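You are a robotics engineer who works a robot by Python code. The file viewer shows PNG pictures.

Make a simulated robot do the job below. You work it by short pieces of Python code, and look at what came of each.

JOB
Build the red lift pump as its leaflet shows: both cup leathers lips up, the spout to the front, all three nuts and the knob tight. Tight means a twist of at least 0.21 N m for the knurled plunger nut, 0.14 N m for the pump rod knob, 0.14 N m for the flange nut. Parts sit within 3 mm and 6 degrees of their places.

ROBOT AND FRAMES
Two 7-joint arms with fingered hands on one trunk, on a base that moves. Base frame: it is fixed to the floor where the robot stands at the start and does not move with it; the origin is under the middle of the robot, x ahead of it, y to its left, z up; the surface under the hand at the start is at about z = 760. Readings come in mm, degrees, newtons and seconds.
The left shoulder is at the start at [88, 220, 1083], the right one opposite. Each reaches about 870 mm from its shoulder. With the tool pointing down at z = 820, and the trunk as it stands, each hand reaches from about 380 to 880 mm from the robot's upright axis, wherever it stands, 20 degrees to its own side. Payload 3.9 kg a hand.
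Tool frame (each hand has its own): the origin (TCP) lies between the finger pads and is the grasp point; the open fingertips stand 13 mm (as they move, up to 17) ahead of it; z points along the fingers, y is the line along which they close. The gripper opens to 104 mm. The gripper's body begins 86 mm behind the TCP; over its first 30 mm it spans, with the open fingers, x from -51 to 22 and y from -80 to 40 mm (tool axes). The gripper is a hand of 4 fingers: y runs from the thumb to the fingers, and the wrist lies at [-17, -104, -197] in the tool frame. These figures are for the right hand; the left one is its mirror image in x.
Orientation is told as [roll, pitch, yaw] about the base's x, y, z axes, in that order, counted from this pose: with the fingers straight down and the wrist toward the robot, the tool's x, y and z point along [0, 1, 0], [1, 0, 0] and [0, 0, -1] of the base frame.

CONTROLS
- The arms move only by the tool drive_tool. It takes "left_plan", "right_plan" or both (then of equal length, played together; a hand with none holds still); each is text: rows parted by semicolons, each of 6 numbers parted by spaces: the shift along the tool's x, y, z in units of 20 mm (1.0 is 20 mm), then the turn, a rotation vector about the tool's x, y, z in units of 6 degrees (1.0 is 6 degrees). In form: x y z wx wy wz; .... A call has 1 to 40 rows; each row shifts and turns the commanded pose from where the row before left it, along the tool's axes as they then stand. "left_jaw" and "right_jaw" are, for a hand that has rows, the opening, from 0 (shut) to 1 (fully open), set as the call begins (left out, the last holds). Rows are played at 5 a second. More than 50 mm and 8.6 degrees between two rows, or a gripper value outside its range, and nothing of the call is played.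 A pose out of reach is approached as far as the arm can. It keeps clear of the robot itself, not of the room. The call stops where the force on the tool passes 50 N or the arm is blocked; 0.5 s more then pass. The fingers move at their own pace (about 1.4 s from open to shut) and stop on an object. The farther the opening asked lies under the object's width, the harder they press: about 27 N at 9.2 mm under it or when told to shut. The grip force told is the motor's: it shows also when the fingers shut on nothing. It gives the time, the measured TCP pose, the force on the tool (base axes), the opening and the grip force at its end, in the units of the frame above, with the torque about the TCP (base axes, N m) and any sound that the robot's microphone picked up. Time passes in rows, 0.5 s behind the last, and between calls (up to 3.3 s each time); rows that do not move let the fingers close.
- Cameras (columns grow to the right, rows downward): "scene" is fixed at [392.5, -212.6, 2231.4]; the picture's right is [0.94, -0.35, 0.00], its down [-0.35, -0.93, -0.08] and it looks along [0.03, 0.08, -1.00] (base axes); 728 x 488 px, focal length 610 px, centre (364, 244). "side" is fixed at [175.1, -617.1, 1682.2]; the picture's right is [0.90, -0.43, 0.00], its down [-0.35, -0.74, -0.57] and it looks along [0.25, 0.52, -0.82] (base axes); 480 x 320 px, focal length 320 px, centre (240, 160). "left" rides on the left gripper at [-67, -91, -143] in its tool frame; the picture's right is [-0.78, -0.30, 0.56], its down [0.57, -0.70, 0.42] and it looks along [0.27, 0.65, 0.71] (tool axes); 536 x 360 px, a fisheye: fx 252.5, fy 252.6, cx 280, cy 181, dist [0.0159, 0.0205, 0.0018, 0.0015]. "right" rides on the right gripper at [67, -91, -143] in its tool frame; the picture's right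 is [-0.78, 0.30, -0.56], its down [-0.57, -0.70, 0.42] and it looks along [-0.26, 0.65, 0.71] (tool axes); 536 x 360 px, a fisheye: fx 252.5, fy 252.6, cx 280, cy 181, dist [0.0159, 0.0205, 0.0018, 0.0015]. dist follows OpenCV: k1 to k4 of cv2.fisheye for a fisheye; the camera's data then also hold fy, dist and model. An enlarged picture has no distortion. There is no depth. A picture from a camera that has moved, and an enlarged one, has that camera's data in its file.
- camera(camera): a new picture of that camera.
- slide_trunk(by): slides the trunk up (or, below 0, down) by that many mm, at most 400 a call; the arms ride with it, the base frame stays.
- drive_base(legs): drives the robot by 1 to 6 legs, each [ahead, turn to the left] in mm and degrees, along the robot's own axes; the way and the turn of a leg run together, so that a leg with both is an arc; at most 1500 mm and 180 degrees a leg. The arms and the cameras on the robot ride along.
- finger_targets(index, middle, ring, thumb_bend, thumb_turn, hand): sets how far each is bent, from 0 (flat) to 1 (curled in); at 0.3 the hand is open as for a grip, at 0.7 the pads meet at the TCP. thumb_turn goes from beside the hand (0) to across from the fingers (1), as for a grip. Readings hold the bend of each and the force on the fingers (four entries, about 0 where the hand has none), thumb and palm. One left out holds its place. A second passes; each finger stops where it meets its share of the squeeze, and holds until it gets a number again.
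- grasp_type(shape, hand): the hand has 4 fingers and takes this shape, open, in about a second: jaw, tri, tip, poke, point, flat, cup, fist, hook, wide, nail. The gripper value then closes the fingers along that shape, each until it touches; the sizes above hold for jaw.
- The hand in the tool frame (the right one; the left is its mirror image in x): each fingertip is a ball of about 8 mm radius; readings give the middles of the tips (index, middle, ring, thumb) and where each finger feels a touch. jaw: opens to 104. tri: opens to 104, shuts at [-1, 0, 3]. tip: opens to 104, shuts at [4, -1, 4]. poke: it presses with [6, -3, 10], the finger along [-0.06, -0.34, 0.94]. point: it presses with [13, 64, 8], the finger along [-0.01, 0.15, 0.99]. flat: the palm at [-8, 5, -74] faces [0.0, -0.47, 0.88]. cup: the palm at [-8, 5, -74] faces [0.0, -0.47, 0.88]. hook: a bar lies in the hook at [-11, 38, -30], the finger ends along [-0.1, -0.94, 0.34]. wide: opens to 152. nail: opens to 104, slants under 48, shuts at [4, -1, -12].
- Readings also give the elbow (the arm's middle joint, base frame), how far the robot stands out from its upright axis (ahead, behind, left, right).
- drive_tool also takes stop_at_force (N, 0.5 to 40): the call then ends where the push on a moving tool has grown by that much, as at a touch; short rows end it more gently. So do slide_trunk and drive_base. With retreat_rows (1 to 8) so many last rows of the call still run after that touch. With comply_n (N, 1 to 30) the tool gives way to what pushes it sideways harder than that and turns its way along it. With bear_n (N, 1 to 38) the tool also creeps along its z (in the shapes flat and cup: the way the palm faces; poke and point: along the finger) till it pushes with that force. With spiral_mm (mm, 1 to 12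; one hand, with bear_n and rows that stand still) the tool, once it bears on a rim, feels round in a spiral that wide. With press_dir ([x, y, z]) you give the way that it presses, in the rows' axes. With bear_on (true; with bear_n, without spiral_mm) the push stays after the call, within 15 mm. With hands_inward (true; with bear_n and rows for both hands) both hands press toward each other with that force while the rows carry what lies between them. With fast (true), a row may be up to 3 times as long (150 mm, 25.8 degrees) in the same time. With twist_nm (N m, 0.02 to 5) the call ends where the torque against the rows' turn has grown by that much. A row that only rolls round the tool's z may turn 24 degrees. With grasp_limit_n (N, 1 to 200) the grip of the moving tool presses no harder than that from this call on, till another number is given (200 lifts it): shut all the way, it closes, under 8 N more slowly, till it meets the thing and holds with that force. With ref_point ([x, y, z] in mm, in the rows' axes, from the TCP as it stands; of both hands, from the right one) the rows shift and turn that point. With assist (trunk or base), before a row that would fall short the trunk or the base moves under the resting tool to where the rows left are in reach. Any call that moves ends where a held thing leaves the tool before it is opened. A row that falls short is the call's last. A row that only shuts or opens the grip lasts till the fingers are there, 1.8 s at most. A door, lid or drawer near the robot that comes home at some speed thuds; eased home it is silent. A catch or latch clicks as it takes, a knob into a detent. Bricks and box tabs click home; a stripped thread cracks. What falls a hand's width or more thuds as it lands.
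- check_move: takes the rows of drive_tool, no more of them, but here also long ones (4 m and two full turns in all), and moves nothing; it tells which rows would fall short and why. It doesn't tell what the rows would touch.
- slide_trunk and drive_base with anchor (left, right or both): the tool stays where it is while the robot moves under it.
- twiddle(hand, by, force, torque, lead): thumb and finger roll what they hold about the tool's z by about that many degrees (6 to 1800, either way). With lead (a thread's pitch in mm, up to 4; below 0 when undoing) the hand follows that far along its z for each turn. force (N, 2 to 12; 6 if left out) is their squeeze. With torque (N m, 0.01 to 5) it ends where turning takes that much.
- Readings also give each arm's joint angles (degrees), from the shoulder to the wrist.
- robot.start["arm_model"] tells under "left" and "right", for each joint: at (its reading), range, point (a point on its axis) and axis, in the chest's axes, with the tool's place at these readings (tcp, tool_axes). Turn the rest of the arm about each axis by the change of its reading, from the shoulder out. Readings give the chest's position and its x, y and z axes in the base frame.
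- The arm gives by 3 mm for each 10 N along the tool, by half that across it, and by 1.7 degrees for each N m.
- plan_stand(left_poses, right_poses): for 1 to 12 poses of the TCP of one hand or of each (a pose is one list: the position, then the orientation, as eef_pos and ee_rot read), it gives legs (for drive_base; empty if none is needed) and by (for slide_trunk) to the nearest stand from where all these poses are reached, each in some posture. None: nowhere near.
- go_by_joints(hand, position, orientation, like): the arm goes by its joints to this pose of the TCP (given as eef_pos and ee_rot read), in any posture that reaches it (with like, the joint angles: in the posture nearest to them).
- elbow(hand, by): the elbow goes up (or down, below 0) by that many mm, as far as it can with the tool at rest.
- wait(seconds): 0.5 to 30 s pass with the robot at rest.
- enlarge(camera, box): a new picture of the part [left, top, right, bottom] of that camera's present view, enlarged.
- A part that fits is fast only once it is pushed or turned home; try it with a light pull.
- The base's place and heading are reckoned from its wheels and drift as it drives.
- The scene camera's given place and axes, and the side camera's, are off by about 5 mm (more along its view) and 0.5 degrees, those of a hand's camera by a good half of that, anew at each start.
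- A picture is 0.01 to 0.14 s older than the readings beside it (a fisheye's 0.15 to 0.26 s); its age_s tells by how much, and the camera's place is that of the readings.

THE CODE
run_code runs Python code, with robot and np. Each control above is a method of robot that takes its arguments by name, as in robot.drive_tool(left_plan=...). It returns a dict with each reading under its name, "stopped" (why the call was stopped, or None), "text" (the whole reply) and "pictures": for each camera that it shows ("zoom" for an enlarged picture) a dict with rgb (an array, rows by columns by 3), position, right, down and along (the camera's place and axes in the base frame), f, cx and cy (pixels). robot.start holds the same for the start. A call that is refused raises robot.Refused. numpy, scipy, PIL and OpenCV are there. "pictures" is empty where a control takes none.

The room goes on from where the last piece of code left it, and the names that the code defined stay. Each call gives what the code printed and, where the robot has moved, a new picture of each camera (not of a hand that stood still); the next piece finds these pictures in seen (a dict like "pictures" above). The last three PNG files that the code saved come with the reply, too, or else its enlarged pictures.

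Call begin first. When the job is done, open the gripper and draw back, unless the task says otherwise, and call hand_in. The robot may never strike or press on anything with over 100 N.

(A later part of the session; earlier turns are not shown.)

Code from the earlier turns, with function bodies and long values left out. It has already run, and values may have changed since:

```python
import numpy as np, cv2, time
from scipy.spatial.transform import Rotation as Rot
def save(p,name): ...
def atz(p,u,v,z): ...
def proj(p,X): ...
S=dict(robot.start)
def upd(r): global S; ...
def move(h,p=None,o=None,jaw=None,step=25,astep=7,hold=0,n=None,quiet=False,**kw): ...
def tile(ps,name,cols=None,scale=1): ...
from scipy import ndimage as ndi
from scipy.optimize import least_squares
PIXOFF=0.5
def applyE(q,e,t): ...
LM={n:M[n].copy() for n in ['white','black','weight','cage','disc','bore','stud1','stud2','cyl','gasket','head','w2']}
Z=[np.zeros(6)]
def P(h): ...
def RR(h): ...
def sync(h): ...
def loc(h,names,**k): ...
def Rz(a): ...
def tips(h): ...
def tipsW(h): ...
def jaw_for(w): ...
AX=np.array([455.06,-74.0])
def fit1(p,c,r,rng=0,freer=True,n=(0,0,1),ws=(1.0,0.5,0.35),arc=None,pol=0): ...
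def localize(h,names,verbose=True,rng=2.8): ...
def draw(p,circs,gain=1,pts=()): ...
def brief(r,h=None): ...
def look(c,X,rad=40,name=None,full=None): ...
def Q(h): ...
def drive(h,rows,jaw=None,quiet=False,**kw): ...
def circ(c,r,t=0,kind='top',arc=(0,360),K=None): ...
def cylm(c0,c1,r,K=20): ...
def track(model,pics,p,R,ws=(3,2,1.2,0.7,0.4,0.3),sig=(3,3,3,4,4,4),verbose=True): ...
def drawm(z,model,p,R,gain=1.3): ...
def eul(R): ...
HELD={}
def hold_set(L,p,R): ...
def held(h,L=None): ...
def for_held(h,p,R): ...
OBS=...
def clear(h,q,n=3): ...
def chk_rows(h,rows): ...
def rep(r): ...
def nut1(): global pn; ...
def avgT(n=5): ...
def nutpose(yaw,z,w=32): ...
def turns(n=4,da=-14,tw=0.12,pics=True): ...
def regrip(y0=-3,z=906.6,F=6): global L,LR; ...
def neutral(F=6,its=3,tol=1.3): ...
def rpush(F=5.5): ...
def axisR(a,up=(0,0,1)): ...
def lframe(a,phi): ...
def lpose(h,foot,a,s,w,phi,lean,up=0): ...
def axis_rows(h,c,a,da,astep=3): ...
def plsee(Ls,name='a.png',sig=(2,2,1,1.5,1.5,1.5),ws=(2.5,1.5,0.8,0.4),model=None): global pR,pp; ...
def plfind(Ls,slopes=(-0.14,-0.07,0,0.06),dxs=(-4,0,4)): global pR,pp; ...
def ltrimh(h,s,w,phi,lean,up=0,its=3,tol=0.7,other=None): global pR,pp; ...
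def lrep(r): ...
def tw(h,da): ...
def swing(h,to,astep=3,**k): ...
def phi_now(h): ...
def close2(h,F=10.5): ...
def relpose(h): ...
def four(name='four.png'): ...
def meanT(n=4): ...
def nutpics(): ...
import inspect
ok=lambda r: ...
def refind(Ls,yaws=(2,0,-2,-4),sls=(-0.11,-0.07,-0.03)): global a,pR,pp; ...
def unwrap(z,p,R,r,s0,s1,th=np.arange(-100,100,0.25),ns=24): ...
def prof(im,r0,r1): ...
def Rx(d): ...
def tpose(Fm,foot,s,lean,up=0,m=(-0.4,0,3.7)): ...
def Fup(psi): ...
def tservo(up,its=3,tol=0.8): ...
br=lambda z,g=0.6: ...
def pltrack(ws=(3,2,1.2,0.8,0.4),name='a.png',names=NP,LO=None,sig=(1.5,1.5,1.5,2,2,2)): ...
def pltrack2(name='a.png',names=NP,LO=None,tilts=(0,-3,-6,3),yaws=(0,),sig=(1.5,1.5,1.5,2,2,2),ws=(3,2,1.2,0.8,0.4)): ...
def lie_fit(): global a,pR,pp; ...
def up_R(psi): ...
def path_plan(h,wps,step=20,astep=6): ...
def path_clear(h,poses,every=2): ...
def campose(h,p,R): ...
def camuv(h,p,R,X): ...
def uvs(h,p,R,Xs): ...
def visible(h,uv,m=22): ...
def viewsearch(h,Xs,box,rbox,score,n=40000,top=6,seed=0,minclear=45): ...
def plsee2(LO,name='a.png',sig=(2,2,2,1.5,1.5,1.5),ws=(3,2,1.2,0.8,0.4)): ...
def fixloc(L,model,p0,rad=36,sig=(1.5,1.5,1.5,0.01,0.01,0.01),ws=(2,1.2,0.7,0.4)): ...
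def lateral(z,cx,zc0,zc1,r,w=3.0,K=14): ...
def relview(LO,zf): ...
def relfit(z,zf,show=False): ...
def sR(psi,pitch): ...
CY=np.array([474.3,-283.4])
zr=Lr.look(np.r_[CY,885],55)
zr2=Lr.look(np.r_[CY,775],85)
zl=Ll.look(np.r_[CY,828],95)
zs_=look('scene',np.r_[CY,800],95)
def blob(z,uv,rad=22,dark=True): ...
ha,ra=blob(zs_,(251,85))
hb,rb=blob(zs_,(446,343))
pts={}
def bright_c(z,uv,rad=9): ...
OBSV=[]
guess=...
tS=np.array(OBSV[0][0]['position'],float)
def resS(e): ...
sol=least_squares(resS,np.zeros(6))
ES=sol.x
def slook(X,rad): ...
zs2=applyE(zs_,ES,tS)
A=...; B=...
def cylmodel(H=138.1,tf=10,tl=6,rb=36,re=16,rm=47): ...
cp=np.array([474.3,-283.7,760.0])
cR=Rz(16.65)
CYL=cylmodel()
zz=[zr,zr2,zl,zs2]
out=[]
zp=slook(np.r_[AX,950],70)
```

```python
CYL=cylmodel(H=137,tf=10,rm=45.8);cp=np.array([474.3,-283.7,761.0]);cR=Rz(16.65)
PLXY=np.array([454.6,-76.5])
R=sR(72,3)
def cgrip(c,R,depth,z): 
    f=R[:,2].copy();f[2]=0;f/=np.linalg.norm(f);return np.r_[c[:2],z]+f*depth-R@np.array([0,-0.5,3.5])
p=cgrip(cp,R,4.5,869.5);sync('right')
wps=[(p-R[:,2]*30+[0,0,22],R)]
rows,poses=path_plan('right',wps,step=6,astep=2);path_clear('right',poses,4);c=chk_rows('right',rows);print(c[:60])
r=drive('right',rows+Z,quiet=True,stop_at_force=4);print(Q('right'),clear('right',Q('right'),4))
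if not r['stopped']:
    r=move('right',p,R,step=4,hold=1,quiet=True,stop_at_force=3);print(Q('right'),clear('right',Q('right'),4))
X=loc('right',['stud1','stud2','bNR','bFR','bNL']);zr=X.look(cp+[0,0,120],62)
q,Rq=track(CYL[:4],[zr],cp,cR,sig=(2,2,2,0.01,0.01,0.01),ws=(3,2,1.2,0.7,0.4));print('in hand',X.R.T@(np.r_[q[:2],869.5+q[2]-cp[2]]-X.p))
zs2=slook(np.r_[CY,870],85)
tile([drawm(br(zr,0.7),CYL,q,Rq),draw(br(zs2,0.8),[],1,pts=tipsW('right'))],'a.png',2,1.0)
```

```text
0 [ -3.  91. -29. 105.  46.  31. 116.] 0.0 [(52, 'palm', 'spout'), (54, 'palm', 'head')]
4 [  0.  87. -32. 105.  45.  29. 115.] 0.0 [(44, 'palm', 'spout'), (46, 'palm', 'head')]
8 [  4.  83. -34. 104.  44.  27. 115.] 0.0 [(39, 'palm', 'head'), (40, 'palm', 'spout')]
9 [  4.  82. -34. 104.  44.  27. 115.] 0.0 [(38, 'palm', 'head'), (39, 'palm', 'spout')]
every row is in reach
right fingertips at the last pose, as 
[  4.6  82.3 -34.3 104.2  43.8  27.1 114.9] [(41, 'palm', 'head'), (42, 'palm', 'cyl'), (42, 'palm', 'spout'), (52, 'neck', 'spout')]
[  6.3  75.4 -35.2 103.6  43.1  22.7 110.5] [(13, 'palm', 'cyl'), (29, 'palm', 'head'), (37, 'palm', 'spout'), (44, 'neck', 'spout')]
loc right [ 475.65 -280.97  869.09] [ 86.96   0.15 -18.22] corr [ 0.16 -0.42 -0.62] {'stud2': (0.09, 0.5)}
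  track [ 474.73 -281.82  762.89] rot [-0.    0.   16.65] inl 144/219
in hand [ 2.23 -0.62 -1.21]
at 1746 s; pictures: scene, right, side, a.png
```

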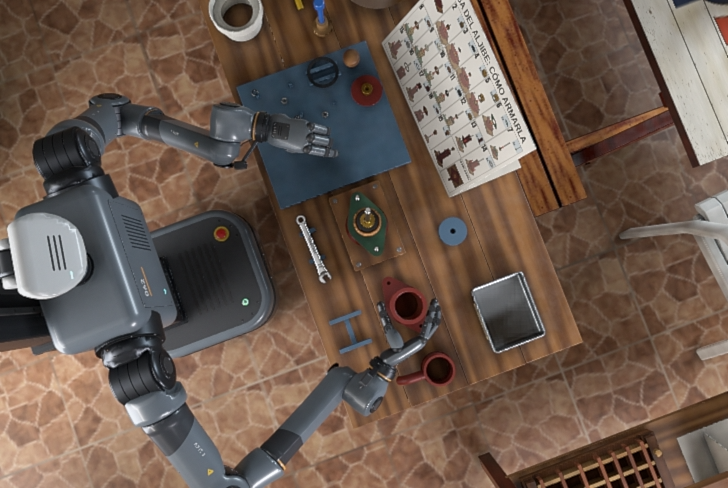

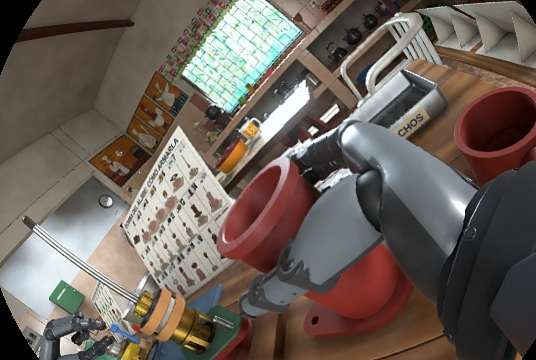

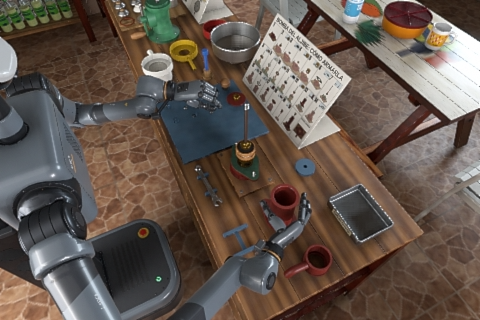

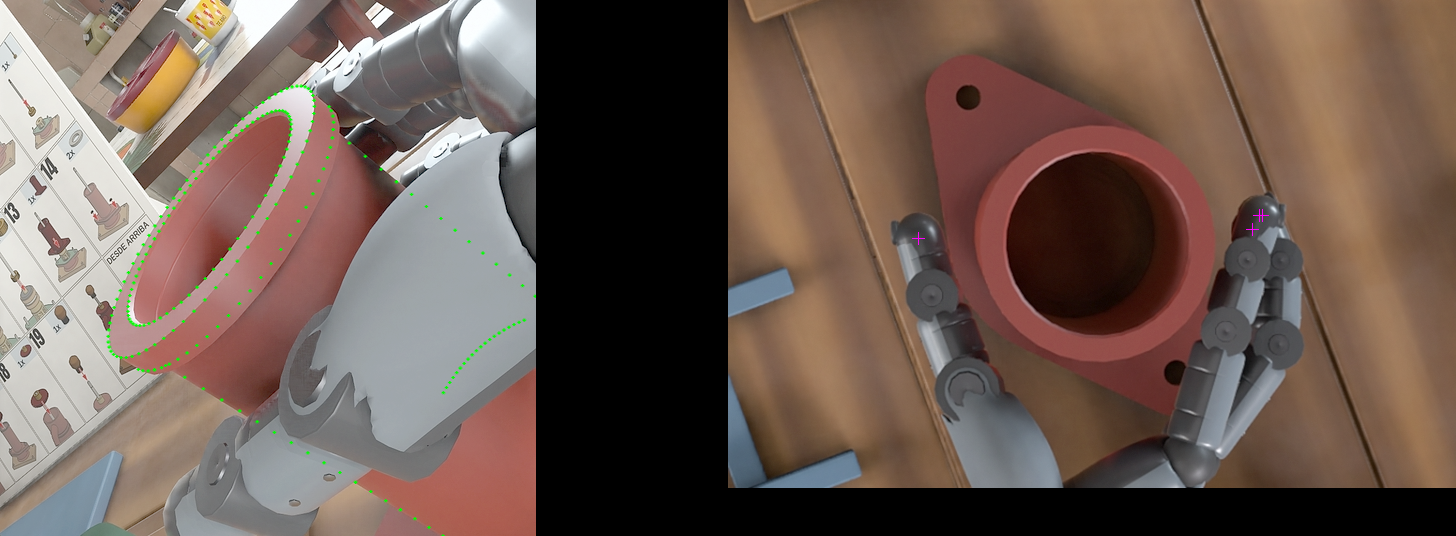

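```python
for w in (78,68,61,53):
    r=drive('right',Z*4,jaw=jaw_for(w),quiet=True);brief(r,'right')
    if np.linalg.norm(r['right_contact_force'])>8: break
print(tips('right').tolist())
NR2=['stud1','stud2','bNR','bFR','bNL','bFL','head']
def cylsee(LO=None,name='a.png',sig=(2,2,2,1.5,1.5,1.5),ws=(3,2,1.2,0.7,0.4),scene=True,verbose=True):
    X=localize('right',[],verbose=False);p,R=held('right',X);aa=R[:,2]
    zs=[X.look(p+aa*120,62),X.look(p+aa*10,85)]
    if scene: zs.append(slook(p+aa*60,92))
    if LO is not None: zs.append(LO.look(p+aa*60,100))
    zs=[z for z in zs if z is not None]
    q,Rq=track(CYL,zs[:2],p,R,sig=sig,ws=ws,verbose=False);n=LASTINL;hold_set(X,q,Rq)
    if verbose: print('  cyl',q,'tilt',np.round(Rq[:2,2]*57.3,2),'yaw %.2f'%eul(Rq)[2],'in hand',HELD['right'][0],'inl',n)
    out=[drawm(br(z,0.7),CYL,q,Rq) for z in zs[:2]]
    for z in zs[2:]:
        q2,R2=track(CYL,[z],q,Rq,sig=(2,2,1,0.2,0.2,1.0),ws=ws,verbose=False);print('    other view',q2,'yaw %.2f'%eul(R2)[2],LASTINL);out.append(drawm(br(z,0.7),CYL,q2,R2))
    if name: tile(out,name,2,0.9)
    return X,q,Rq
X=localize('right',[],verbose=False);hold_set(X,q,Rq)
cylsee(name=None)
f=r['right_finger forces']
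if f[4]>12:
    r=move('right',P('right')+[0,0,10],step=2,hold=3,quiet=True);brief(r,'right')
    cylsee(name=None)
    r=upd(robot.wait(seconds=4));brief(r,'right')
    cylsee()
```

```text
R pos [ 475.8 -281.5  870.6] rot [ 86.9   0.1 -18.2] F [-0.65  0.27  0.02] T [ 0.03 -0.03 -0.01] w 76.8 gf 0.0 t 1749.5
  extra {'stops so far': '1, the hardest at 61 N'}
R pos [ 475.6 -281.7  870.6] rot [ 86.9   0.1 -18.2] F [ 0.2  -0.09  0.27] T [ 0.   -0.01  0.04] w 71.1 gf 1.0 t 1751.0
   touch [[10.7, 34.5, 4.0], [-10.6, 35.3, 4.1], [-32.9, 36.2, 0.5], [-0.5, -35.7, 3.9]] ff [0.8, 1.0, 0.5, 0.1, 1.6]
  extra {'stops so far': '1, the hardest at 61 N'}
R pos [ 475.7 -281.4  870.6] rot [ 86.9   0.1 -18.2] F [ 0.32 -0.18  0.45] T [-0.01 -0.02  0.05] w 66.0 gf 17.5 t 1752.5
   touch [[10.1, 34.9, 3.8], [-10.7, 34.7, 3.3], [-33.1, 35.8, 0.3], [0.6, -36.9, 3.5]] ff [10.2, 5.6, 2.7, 0.0, 17.7]
  extra {'stops so far': '1, the hardest at 61 N'}
R pos [ 475.7 -281.4  870.6] rot [ 86.9   0.  -18.2] F [ 0.93 -0.01  0.25] T [-0.03 -0.05  0.03] w 64.3 gf 26.7 t 1753.5
   touch [[10.5, 35.3, 3.6], [-10.2, 34.5, 4.1], [-32.8, 35.8, -0.1], [-0.4, -36.0, 2.8]] ff [14.4, 8.8, 3.8, 0.0, 26.2]
  extra {'stops so far': '1, the hardest at 61 N'}
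[[9.9, 39.2, 3.9], [-11.0, 41.4, 4.4], [-33.4, 40.4, 0.4], [0.3, -42.0, 3.3]]
  cyl [ 473.71 -283.44  763.72] tilt [-0.07  0.59] yaw 16.86 in hand [-106.04   -0.7     2.3 ] inl 176
    other view [ 474.37 -284.08  763.44] yaw 16.75 182
R pos [ 476.4 -281.2  876.4] rot [ 87.    0.4 -18.3] F [ -0.22  -0.04 -15.19] T [ 0.01  0.01 -0.02] w 63.4 gf 26.8 t 1755.8
   touch [[9.8, 34.5, 4.1], [-11.2, 35.5, 4.3], [-33.2, 35.5, 0.0], [-3.0, -36.9, 3.2]] ff [15.2, 8.1, 3.3, 0.1, 26.9]
  extra {'stops so far': '1, the hardest at 61 N'}
  cyl [ 472.98 -284.19  771.26] tilt [0.74 0.43] yaw 15.43 in hand [-105.2    -2.21    2.59] inl 152
    other view [ 472.48 -283.79  770.03] yaw 15.36 133
R pos [ 476.4 -281.8  877.3] rot [ 86.9   0.2 -18.2] F [ -0.12   0.43 -13.78] T [-0.05 -0.01 -0.03] w 62.9 gf 27.4 t 1760.3
   touch [[9.8, 35.4, 3.7], [-11.3, 35.2, 4.5], [-32.8, 34.6, 0.4], [-0.5, -37.3, 2.6]] ff [14.2, 8.0, 3.4, 0.1, 25.8]
  extra {'stops so far': '1, the hardest at 61 N'}
  cyl [ 472.69 -282.53  769.89] tilt [ 0.91 -0.46] yaw 14.92 in hand [-106.4    -3.13    4.  ] inl 161
    other view [ 471.55 -280.37  769.82] yaw 11.81 186
at 1761 s; pictures: scene, right, side, a.png
```

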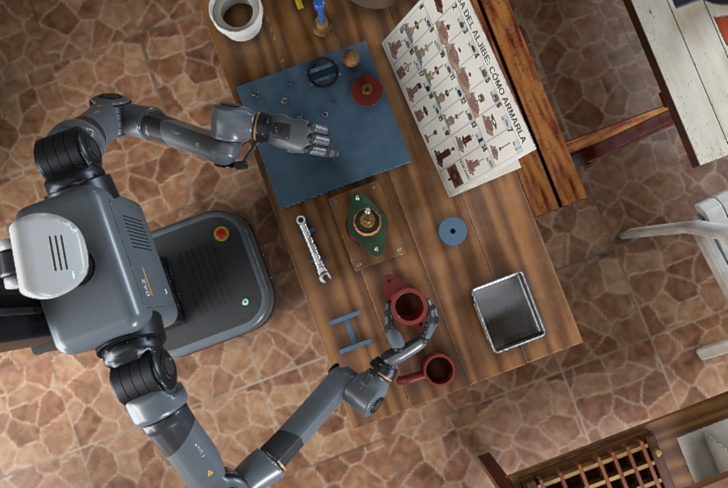

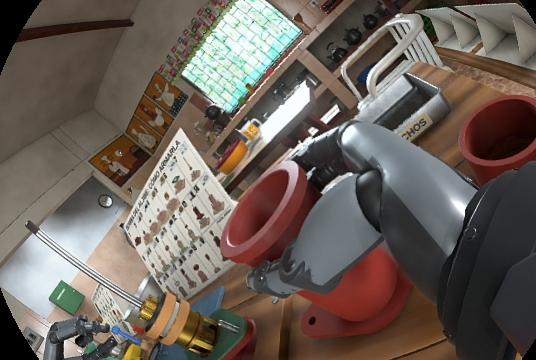

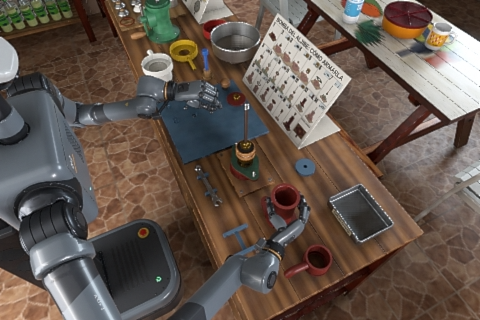

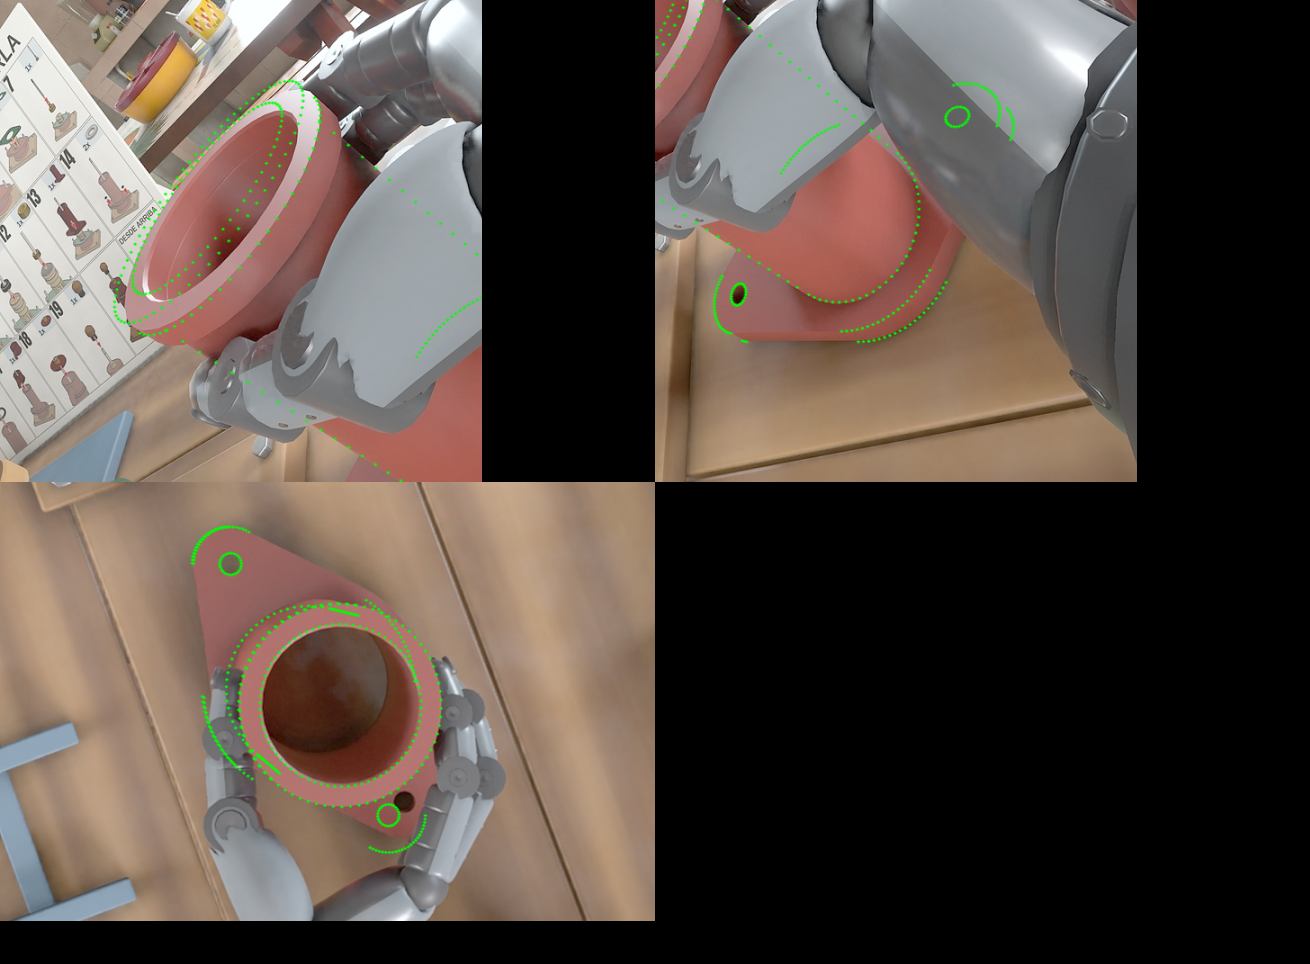

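```python
def cylfit(X,zs,p,R,tilts=(0,),sig=(2,2,2,1.5,1.5,1.5),ws=(3,2,1.2,0.7,0.4)):
    res=[];piv=X.p
    for t in tilts:
        D=Rot.from_rotvec(np.radians(X.R[:,1]*t)).as_matrix()
        q,Rq=track(CYL,zs,piv+D@(p-piv),D@R,sig=sig,ws=ws,verbose=False);res.append((LASTINL,q,Rq))
    n,q,Rq=max(res,key=lambda x:x[0]);return q,Rq,[x[0] for x in res]
X=localize('right',[],verbose=False);p=np.array([474.3,-283.7,768]);R=Rz(16.7)
zs=[X.look(p+[0,0,120],62),X.look(p+[0,0,10],85),slook(p+[0,0,60],92)]
q,Rq,ns=cylfit(X,zs,p,R,tilts=(-8,-6,-4,-2,0,2,4,6,8));print(q,Rq[:2,2]*57.3,eul(Rq),ns,X.R.T@Rq[:,2]*57.3)
tile([drawm(br(z,0.7),CYL,q,Rq) for z in zs],'a.png',2,0.9)
```

```text
[ 476.08 -278.95  766.45] [-0.74 -2.62] [ 2.31 -1.42 15.86] [140, 202, 214, 206, 287, 320, 333, 209, 162] [57.   -0.15 -5.85]
at 1761 s; pictures: a.png
```

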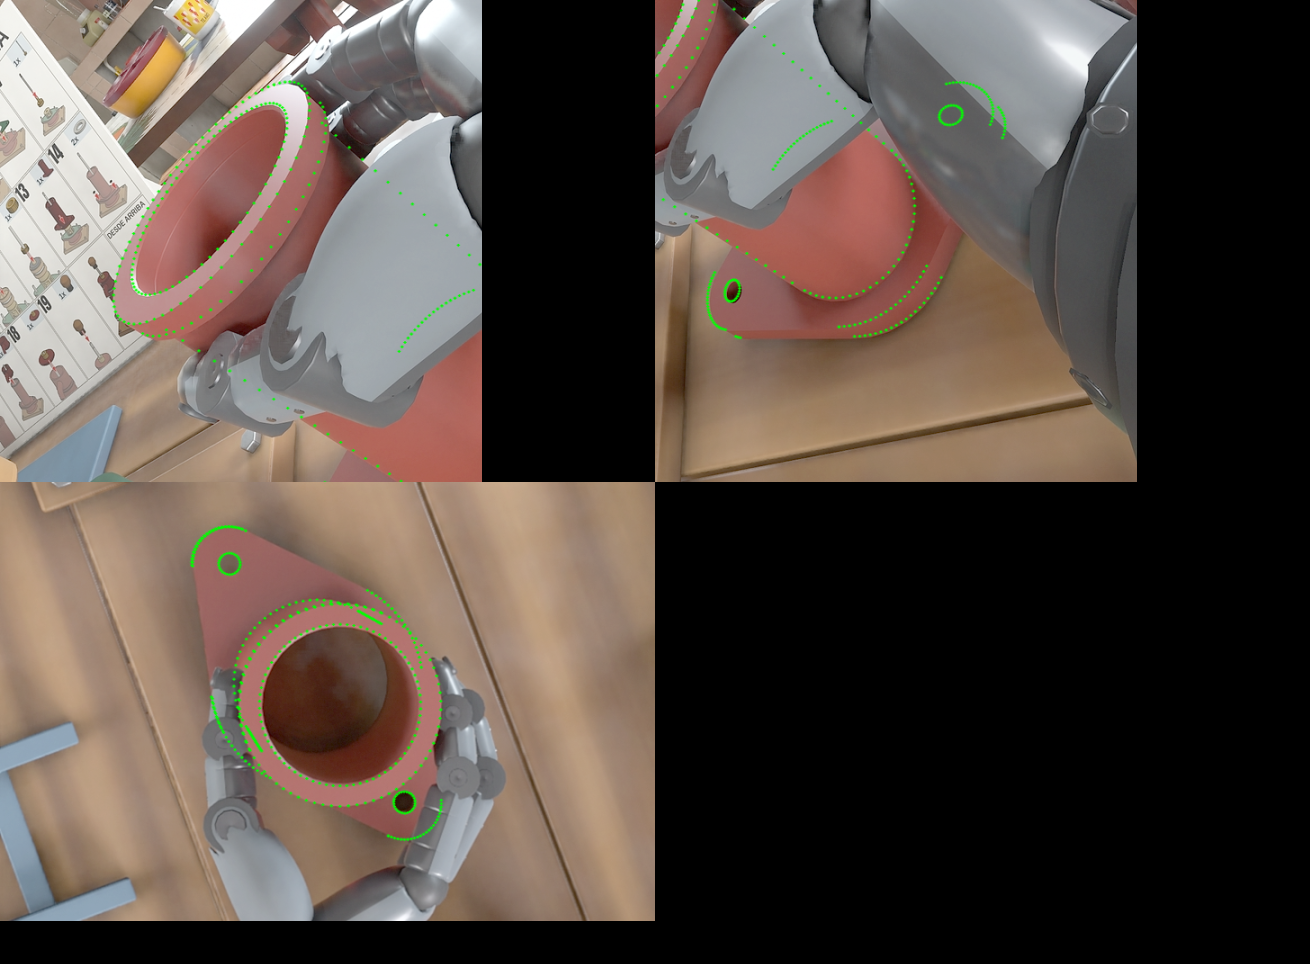

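```python
r=move('right',P('right')+[-0.5,-2.0,-10],step=1.2,hold=1,quiet=True,stop_at_force=13);brief(r,'right')
r=drive('right',Z*4,jaw=jaw_for(84),quiet=True);brief(r,'right')
def cyl_on_table():
    z=slook(np.r_[CY,820],92);best=None
    for dx,dy in((0,0),(1.5,3),(0,3),(2,1)):
        q,Rq=track(CYL,[z],cp+[dx,dy,0],cR,sig=(3,3,0.01,0.01,0.01,2),ws=(3,2,1.2,0.7,0.4),verbose=False)
        if best is None or LASTINL>best[0]: best=(LASTINL,q,Rq)
    print('  cyl',best[1],'yaw %.2f'%eul(best[2])[2],best[0]);return best[1],best[2],z
cp,cR,z=cyl_on_table()
R=sR(72,3);sync('right')
def in_hand_centre():
    X=localize('right',[],verbose=False);zr=X.look(cp+[0,0,120],62)
    q,Rq=track(CYL[:4],[zr],cp+[0.4,1.5,1.9],cR,sig=(2,2,2,0.01,0.01,0.01),ws=(3,2,1.2,0.7,0.4),verbose=False);c=X.R.T@(q+[0,0,108.5]-X.p);print('  in hand',c,LASTINL);return X,q,Rq,c
for i in range(3):
    X,q,Rq,c=in_hand_centre();e=X.R@(c-np.array([2.0,-0.6,2.4]))
    if np.linalg.norm(e[:2])<0.6 and abs(e[2])<1.5: break
    r=move('right',P('right')+e,R,step=1.5,hold=1,quiet=True,stop_at_force=3)
hold_set(X,q,Rq)
for w in (68,61,53):
    r=drive('right',Z*4,jaw=jaw_for(w),quiet=True)
brief(r,'right')
def cylsee(LO=None,name='a.png',tilts=(0,-1.5,1.5),sig=(2,2,2,1.5,1.5,1.5),scene=True):
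    X=localize('right',[],verbose=False);p,R=held('right',X);aa=R[:,2]
    zs=[X.look(p+aa*120,62),X.look(p+aa*10,85)]
    if scene: zs.append(slook(p+aa*60,92))
    if LO is not None: zs.append(LO.look(p+aa*60,100))
    zs=[z for z in zs if z is not None]
    q,Rq,ns=cylfit(X,zs,p,R,tilts,sig);hold_set(X,q,Rq)
    print('  cyl',q,'tilt',np.round(Rq[:2,2]*57.3,2),'yaw %.2f'%eul(Rq)[2],'in hand',HELD['right'][0],np.round(HELD['right'][1][:,2]*57.3,2)[1:],ns)
    if name: tile([drawm(br(z,0.7),CYL,q,Rq) for z in zs],name,2,0.9)
    return X,q,Rq
r=move('right',P('right')+[0,0,14],step=2,hold=3,quiet=True);brief(r,'right')
cylsee(name=None)
r=upd(robot.wait(seconds=4));brief(r,'right')
X,q,Rq=cylsee()
```

```text
R pos [ 476.3 -282.2  873. ] rot [ 86.9  -0.3 -18.1] F [ 1.5  3.1 -2.9] T [-0.14 -0.13  0.07] w 63.2 gf 26.8 t 1763.3
   touch [[10.3, 34.7, 3.6], [-11.8, 34.9, 3.8], [-33.1, 35.3, 0.1], [0.9, -37.1, 2.8]] ff [15.7, 7.9, 3.8, 0.0, 25.9]
  extra {'stops so far': '1, the hardest at 61 N'}
R pos [ 475.7 -281.5  872.6] rot [ 86.9  -0.5 -18. ] F [ 0.65 -0.24 -0.91] T [ 0.01  0.   -0.01] w 85.0 gf 0.0 t 1765.9
  extra {'stops so far': '1, the hardest at 61 N'}
  cyl [ 474.7  -284.37  761.  ] yaw 16.46 182
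  in hand [-1.15 -0.88 -1.59] 141
  in hand [4.33 0.68 3.35] 153
  in hand [ 2.32 -0.9   2.43] 148
R pos [ 472.8 -285.2  870.6] rot [ 87.5   0.4 -17.8] F [1.71 0.78 0.68] T [-0.02 -0.04  0.1 ] w 63.8 gf 27.0 t 1774.8
   touch [[10.3, 35.5, 3.9], [-10.4, 35.7, 4.3], [-33.4, 35.5, 0.1], [-0.2, -36.3, 2.5]] ff [14.8, 8.5, 3.7, 0.0, 25.5]
  extra {'stops so far': '1, the hardest at 61 N'}
R pos [ 474.3 -286.4  883.3] rot [ 87.2   0.4 -18. ] F [  0.2   -0.19 -15.19] T [-0.07  0.03  0.  ] w 61.4 gf 24.6 t 1777.8
   touch [[9.8, 34.7, 3.8], [-11.1, 35.3, 4.1], [-33.3, 34.9, -0.3], [0.1, -36.4, 2.9]] ff [14.9, 7.3, 2.8, 0.0, 24.8]
  extra {'stops so far': '1, the hardest at 61 N'}
  cyl [ 473.32 -283.39  776.15] tilt [ 0.31 -0.59] yaw 15.69 in hand [-107.17   -1.86    7.94] [ 0.05 -3.3 ] [402, 401, 399]
R pos [ 474.5 -286.7  883.1] rot [ 87.2   0.4 -18. ] F [ -0.02   0.13 -15.16] T [-0.06  0.01  0.02] w 61.4 gf 24.6 t 1782.3
   touch [[10.4, 35.2, 4.1], [-12.1, 35.4, 4.1], [-32.6, 34.9, -0.2], [-0.4, -35.8, 2.9]] ff [14.9, 7.0, 2.9, 0.0, 24.7]
  extra {'stops so far': '1, the hardest at 61 N'}
  cyl [ 473.23 -283.07  776.05] tilt [ 0.41 -0.76] yaw 16.05 in hand [-107.17   -2.05    8.22] [ 0.21 -3.42] [388, 403, 396]
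at 1783 s; pictures: scene, right, side, a.png
```

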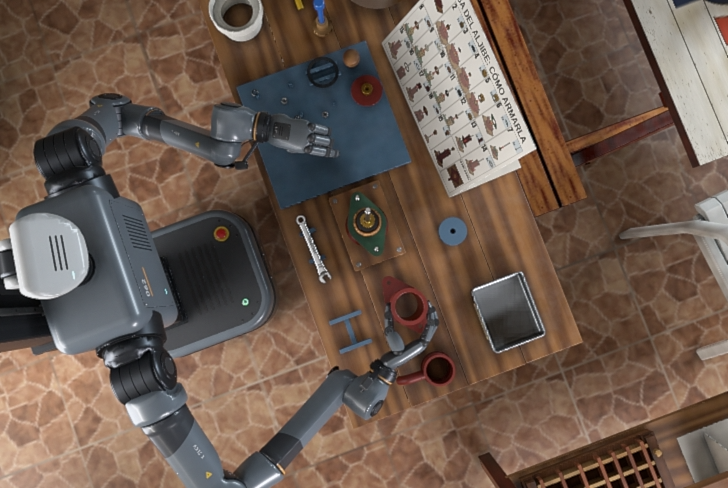

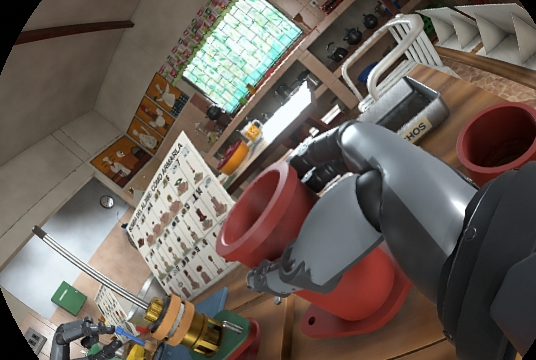

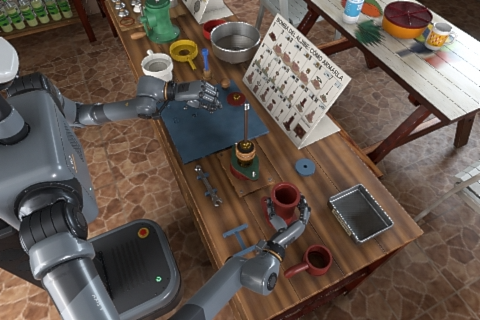

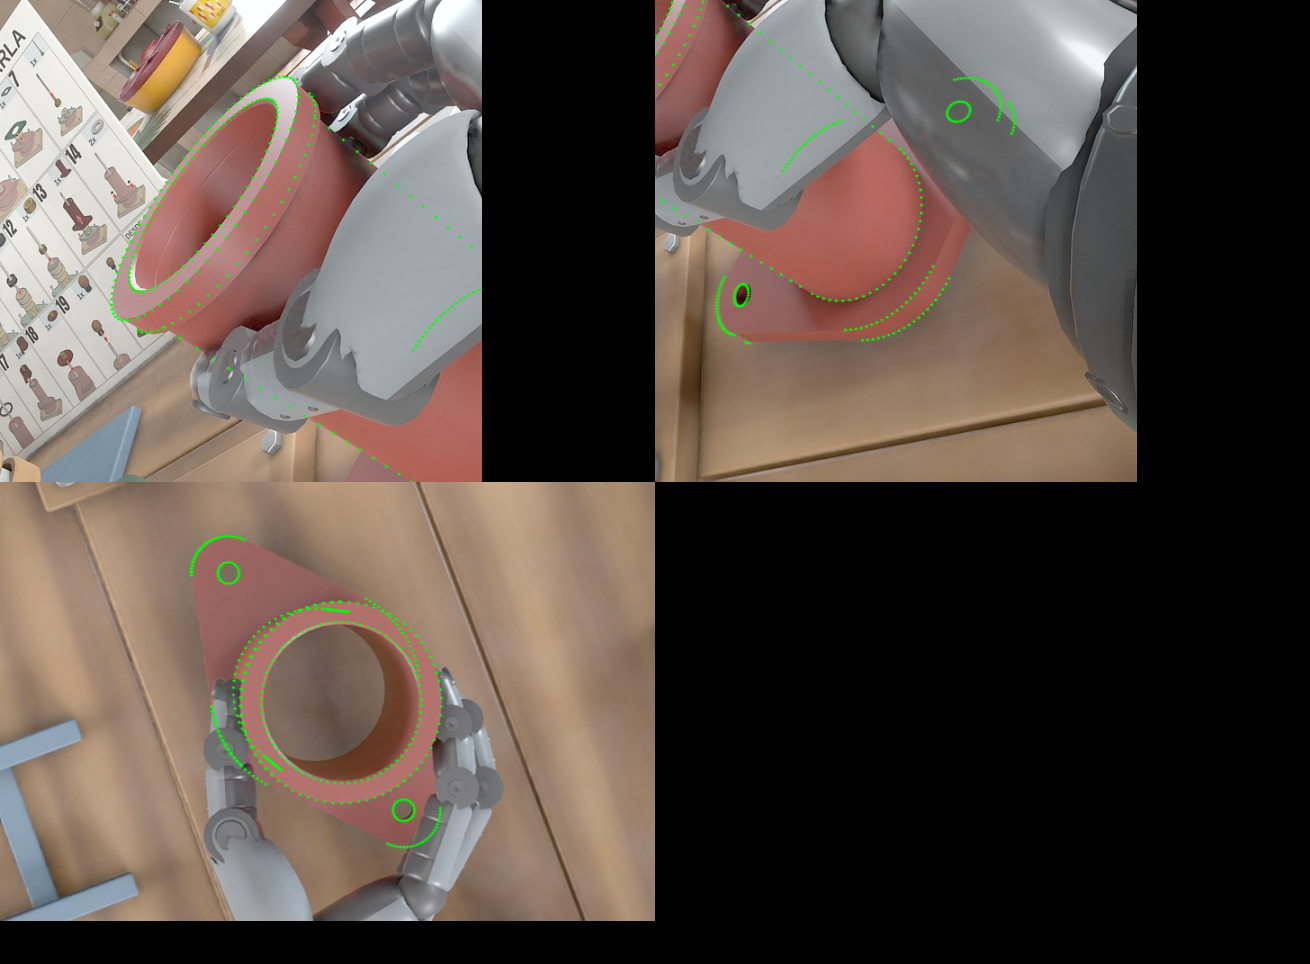

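```python
r=drive('right',Z*3,jaw=jaw_for(46),quiet=True);brief(r,'right');sync('right')
def cyl_target(xy,z,yaw=-0.1):
    """hand pose for the cylinder's foot at xy,z, keeping the hand's tilt as it is"""
    p,R=held('right');D=Rz(yaw-eul(R)[2]);return for_held('right',np.r_[xy[0],xy[1],z],D@R)
OBS.pop('cyl',None);OBS.pop('rod',None)
p,R=held('right')
wps=[(P('right')+[0,0,150],RR('right')),(cyl_target([470,-275],1097,8)),cyl_target(PLXY,1097),cyl_target(PLXY,905),cyl_target(AX,813.8)]
rows,poses=path_plan('right',wps,step=35,astep=5);print(len(rows));path_clear('right',poses,3);print(chk_rows('right',rows)[:300])
```

```text
R pos [ 474.5 -286.7  883.1] rot [ 87.2   0.4 -18. ] F [ -0.34   0.03 -15.57] T [-0.07  0.01  0.  ] w 61.2 gf 26.8 t 1783.9
   touch [[10.0, 35.7, 4.4], [-11.3, 35.6, 3.5], [-32.5, 34.7, -0.3], [-0.2, -36.0, 2.7]] ff [15.6, 8.5, 3.0, 0.0, 27.0]
  extra {'stops so far': '1, the hardest at 61 N'}
25
0 [  4.  81. -30. 108.  45.  21. 113.] 0.0 [(62, 'palm', 'head'), (67, 'palm', 'spout')]
3 [  0.  91. -19. 115.  51.  17. 120.] 0.0 [(148, 'palm', 'head'), (151, 'neck', 'spout')]
6 [-12.  97.   6. 119.  53.   8. 129.] 0.0 [(246, 'palm', 'head'), (247, 'wrist', 'spout')]
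9 [-44. 104.  47. 117.  42.   2. 152.] 0.1 [(350, 'palm', 'head'), (350, 'wrist', 'spout')]
12 [ 23.  96. -12. 130.  25. -23. 165.] 0.0 [(339, 'palm', 's2'), (345, 'neck', 's2')]
15 [ 51.  75. -35. 136.  18. -54. 162.] 0.0 [(284, 'upper', 'table'), (300, 'fore', 'table')]
18 [ 36.  70. -39. 136.  -3. -49. 167.] 0.0 [(226, 'palm', 'pump'), (227, 'palm', 's2')]
21 [ 22.  60. -41. 129. -23. -42. 170.] 0.0 [(132, 'palm', 's2'), (135, 'palm', 'pump')]
24 [  8.  46. -38. 119. -41. -30. 170.] 0.0 [(44, 'palm', 's2'), (56, 'palm', 'pump')]
every row is in reach
right fingertips at the last pose, as now bent (base frame): [[492.0, -96.0, 932.0], [491.0, -97.0, 911.0], [489.0, -102.0, 889.0], [423.0, -51.0, 922.0]]
at 1784 s; pictures: scene, side
```

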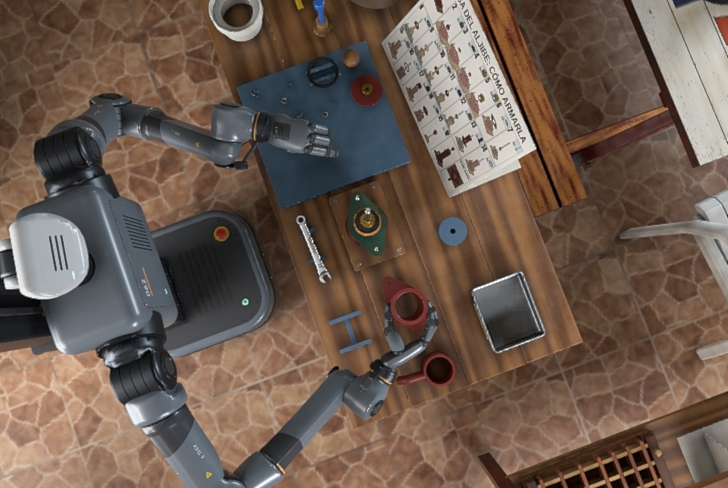

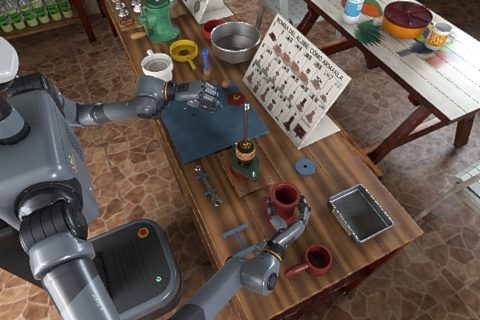

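```python
r=move('right',P('right')+[0,0,120],step=12,hold=1,quiet=True);print(Q('right'),S['right_elbow'])
r=upd(robot.elbow(hand='right',by=-220));sync('right');print(Q('right'),S['right_elbow'],clear('right',Q('right')));brief(r,'right')
X,q,Rq=cylsee()
wps=[(cyl_target([470,-275],1097,8)),cyl_target(PLXY,1097),cyl_target(PLXY,905),cyl_target(AX,813.8)]
rows,poses=path_plan('right',wps,step=35,astep=5);print(len(rows));path_clear('right',poses,3);print(chk_rows('right',rows)[:100])
```

```text
[  0.2  91.3 -18.2 115.1  51.2  16.9 119.2] [-25.1, -512.2, 1068.6]
[ -1.5  70.6  -7.6 103.1 -17.   20.4 173.5] [-28.9, -495.3, 972.2] [(151, 'palm', 'head'), (154, 'neck', 'spout'), (154, 'palm', 'spout')]
R pos [ 473.9 -285.4 1004.7] rot [ 87.2   0.4 -18. ] F [ -0.5  -0.8 -15. ] T [-0.07  0.01  0.01] w 61.4 gf 27.1 t 1788.3
   touch [[10.8, 35.3, 4.2], [-11.2, 36.0, 3.9], [-33.2, 34.8, 0.0], [1.1, -36.2, 3.5]] ff [15.9, 7.9, 2.7, 0.0, 26.4]
  extra {'right hand out of reach, approached as far as the arm can': 'row 1', 'stops so far': '1, the hardest at 61 N'}
  cyl [ 471.68 -283.13  897.48] tilt [ 0.85 -0.69] yaw 15.34 in hand [-107.34   -2.39    7.99] [ 0.67 -3.18] [317, 325, 327]
21
0 [ -2.  78.  -7. 108.  -7.  16. 170.] 0.0 [(183, 'palm', 'head'), (185, 'neck', 'spout')]
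3 [ -8.  94.   5. 114.  11.   8. 170.] 0.0 [(283, 'palm', 'head'), (283, 'wrist', 'spout')]
6 [-15. 103.  20. 119.  23.  -2. 170.] 0.0 [(356, 'palm', 'head'), (356, 'wrist', 'spout')]
9 [ 35.  91. -23. 133.  24. -32. 164.] 0.0 [(331, 'palm', 's2'), (336, 'palm', 'pump')]
12 [ 46.  75. -37. 136.  12. -50. 165.] 0.0 [(276, 'upper', 'table'), (288, 'palm', 'pump')]
15 [ 31.  68. -41. 134. -10. -45. 169.] 0.0 [(195, 'palm', 'pump'), (195, 'palm', 's2')]
18 [ 17.  56. -40. 126. -29. -37. 170.] 0.0 [(102, 'palm', 's2'), (107, 'palm', 'pump')]
20 [  8.  46. -38. 118. -41. -29. 170.] 0.0 [(43, 'palm', 's2'), (56, 'palm', 'pump')]
every row is in reach
right fingertips at the last pose, as now bent (base frame): [[493.0, -97.0, 9
at 1789 s; pictures: scene, right, side, a.png
```

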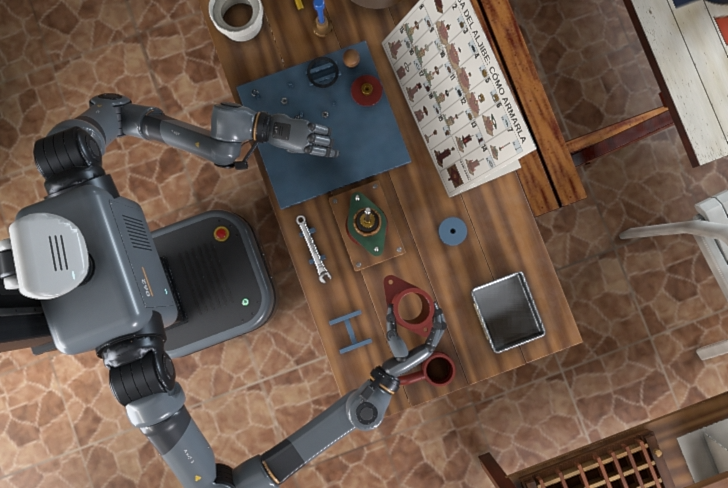

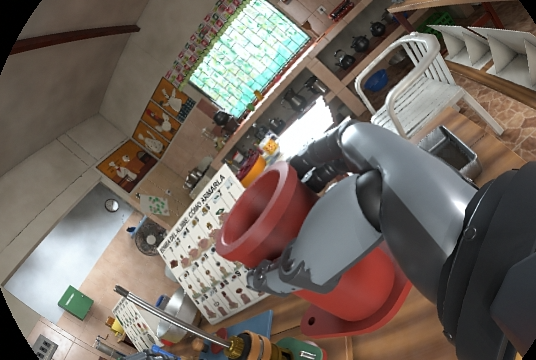

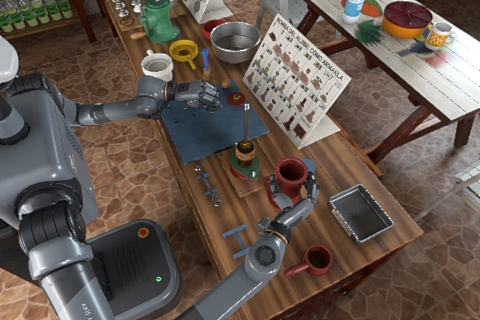

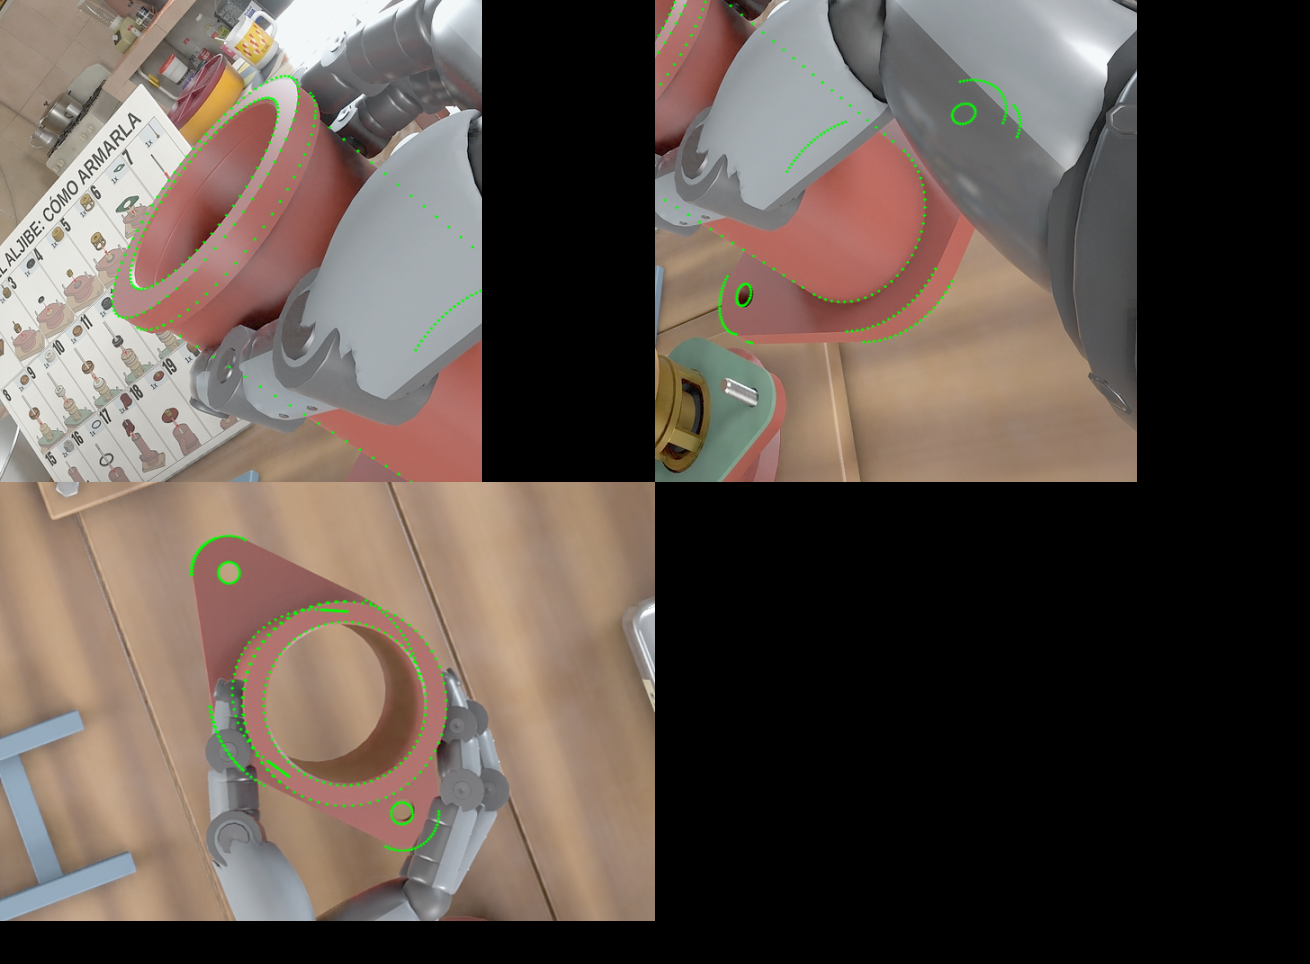

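```python
r=upd(robot.elbow(hand='right',by=80));sync('right');print(Q('right'),S['right_elbow'])
wps=[(cyl_target([468,-270],1000,10)),(cyl_target([462,-230],1099,2))]
rows,poses=path_plan('right',wps,step=12,astep=2);print(len(rows),chk_rows('right',rows)[:60])
r=drive('right',rows+Z,quiet=True);print(Q('right'),S['right_elbow']);brief(r,'right')
X,q,Rq=cylsee(name=None)
four()
```

```text
[ -1.4  88.4 -15.5 113.8  41.5  15.9 127. ] [-27.8, -514.4, 1053.5]
18 every row is in reach
right fingertips at the last pose, as 
[  4.3  90.7  10.6 128.8  42.6 -23.5 144.6] [-18.6, -514.9, 1079.6]
R pos [ 462.9 -234.4 1208.1] rot [ 87.5   0.5 -31.5] F [  0.1  -0.4 -16. ] T [-0.03 -0.02  0.01] w 61.3 gf 27.3 t 1794.9
   touch [[10.3, 35.4, 3.3], [-11.1, 35.1, 3.9], [-33.1, 35.4, 0.5], [0.0, -36.0, 2.6]] ff [16.2, 7.5, 2.6, 0.0, 26.0]
  extra {'stops so far': '1, the hardest at 61 N'}
  cyl [ 462.52 -229.83 1097.93] tilt [-0.17 -0.86] yaw 2.33 in hand [-108.04   -1.21    8.24] [-0.14 -3.33] [384, 384, 391]
at 1795 s; pictures: scene, right, side, four.png
```

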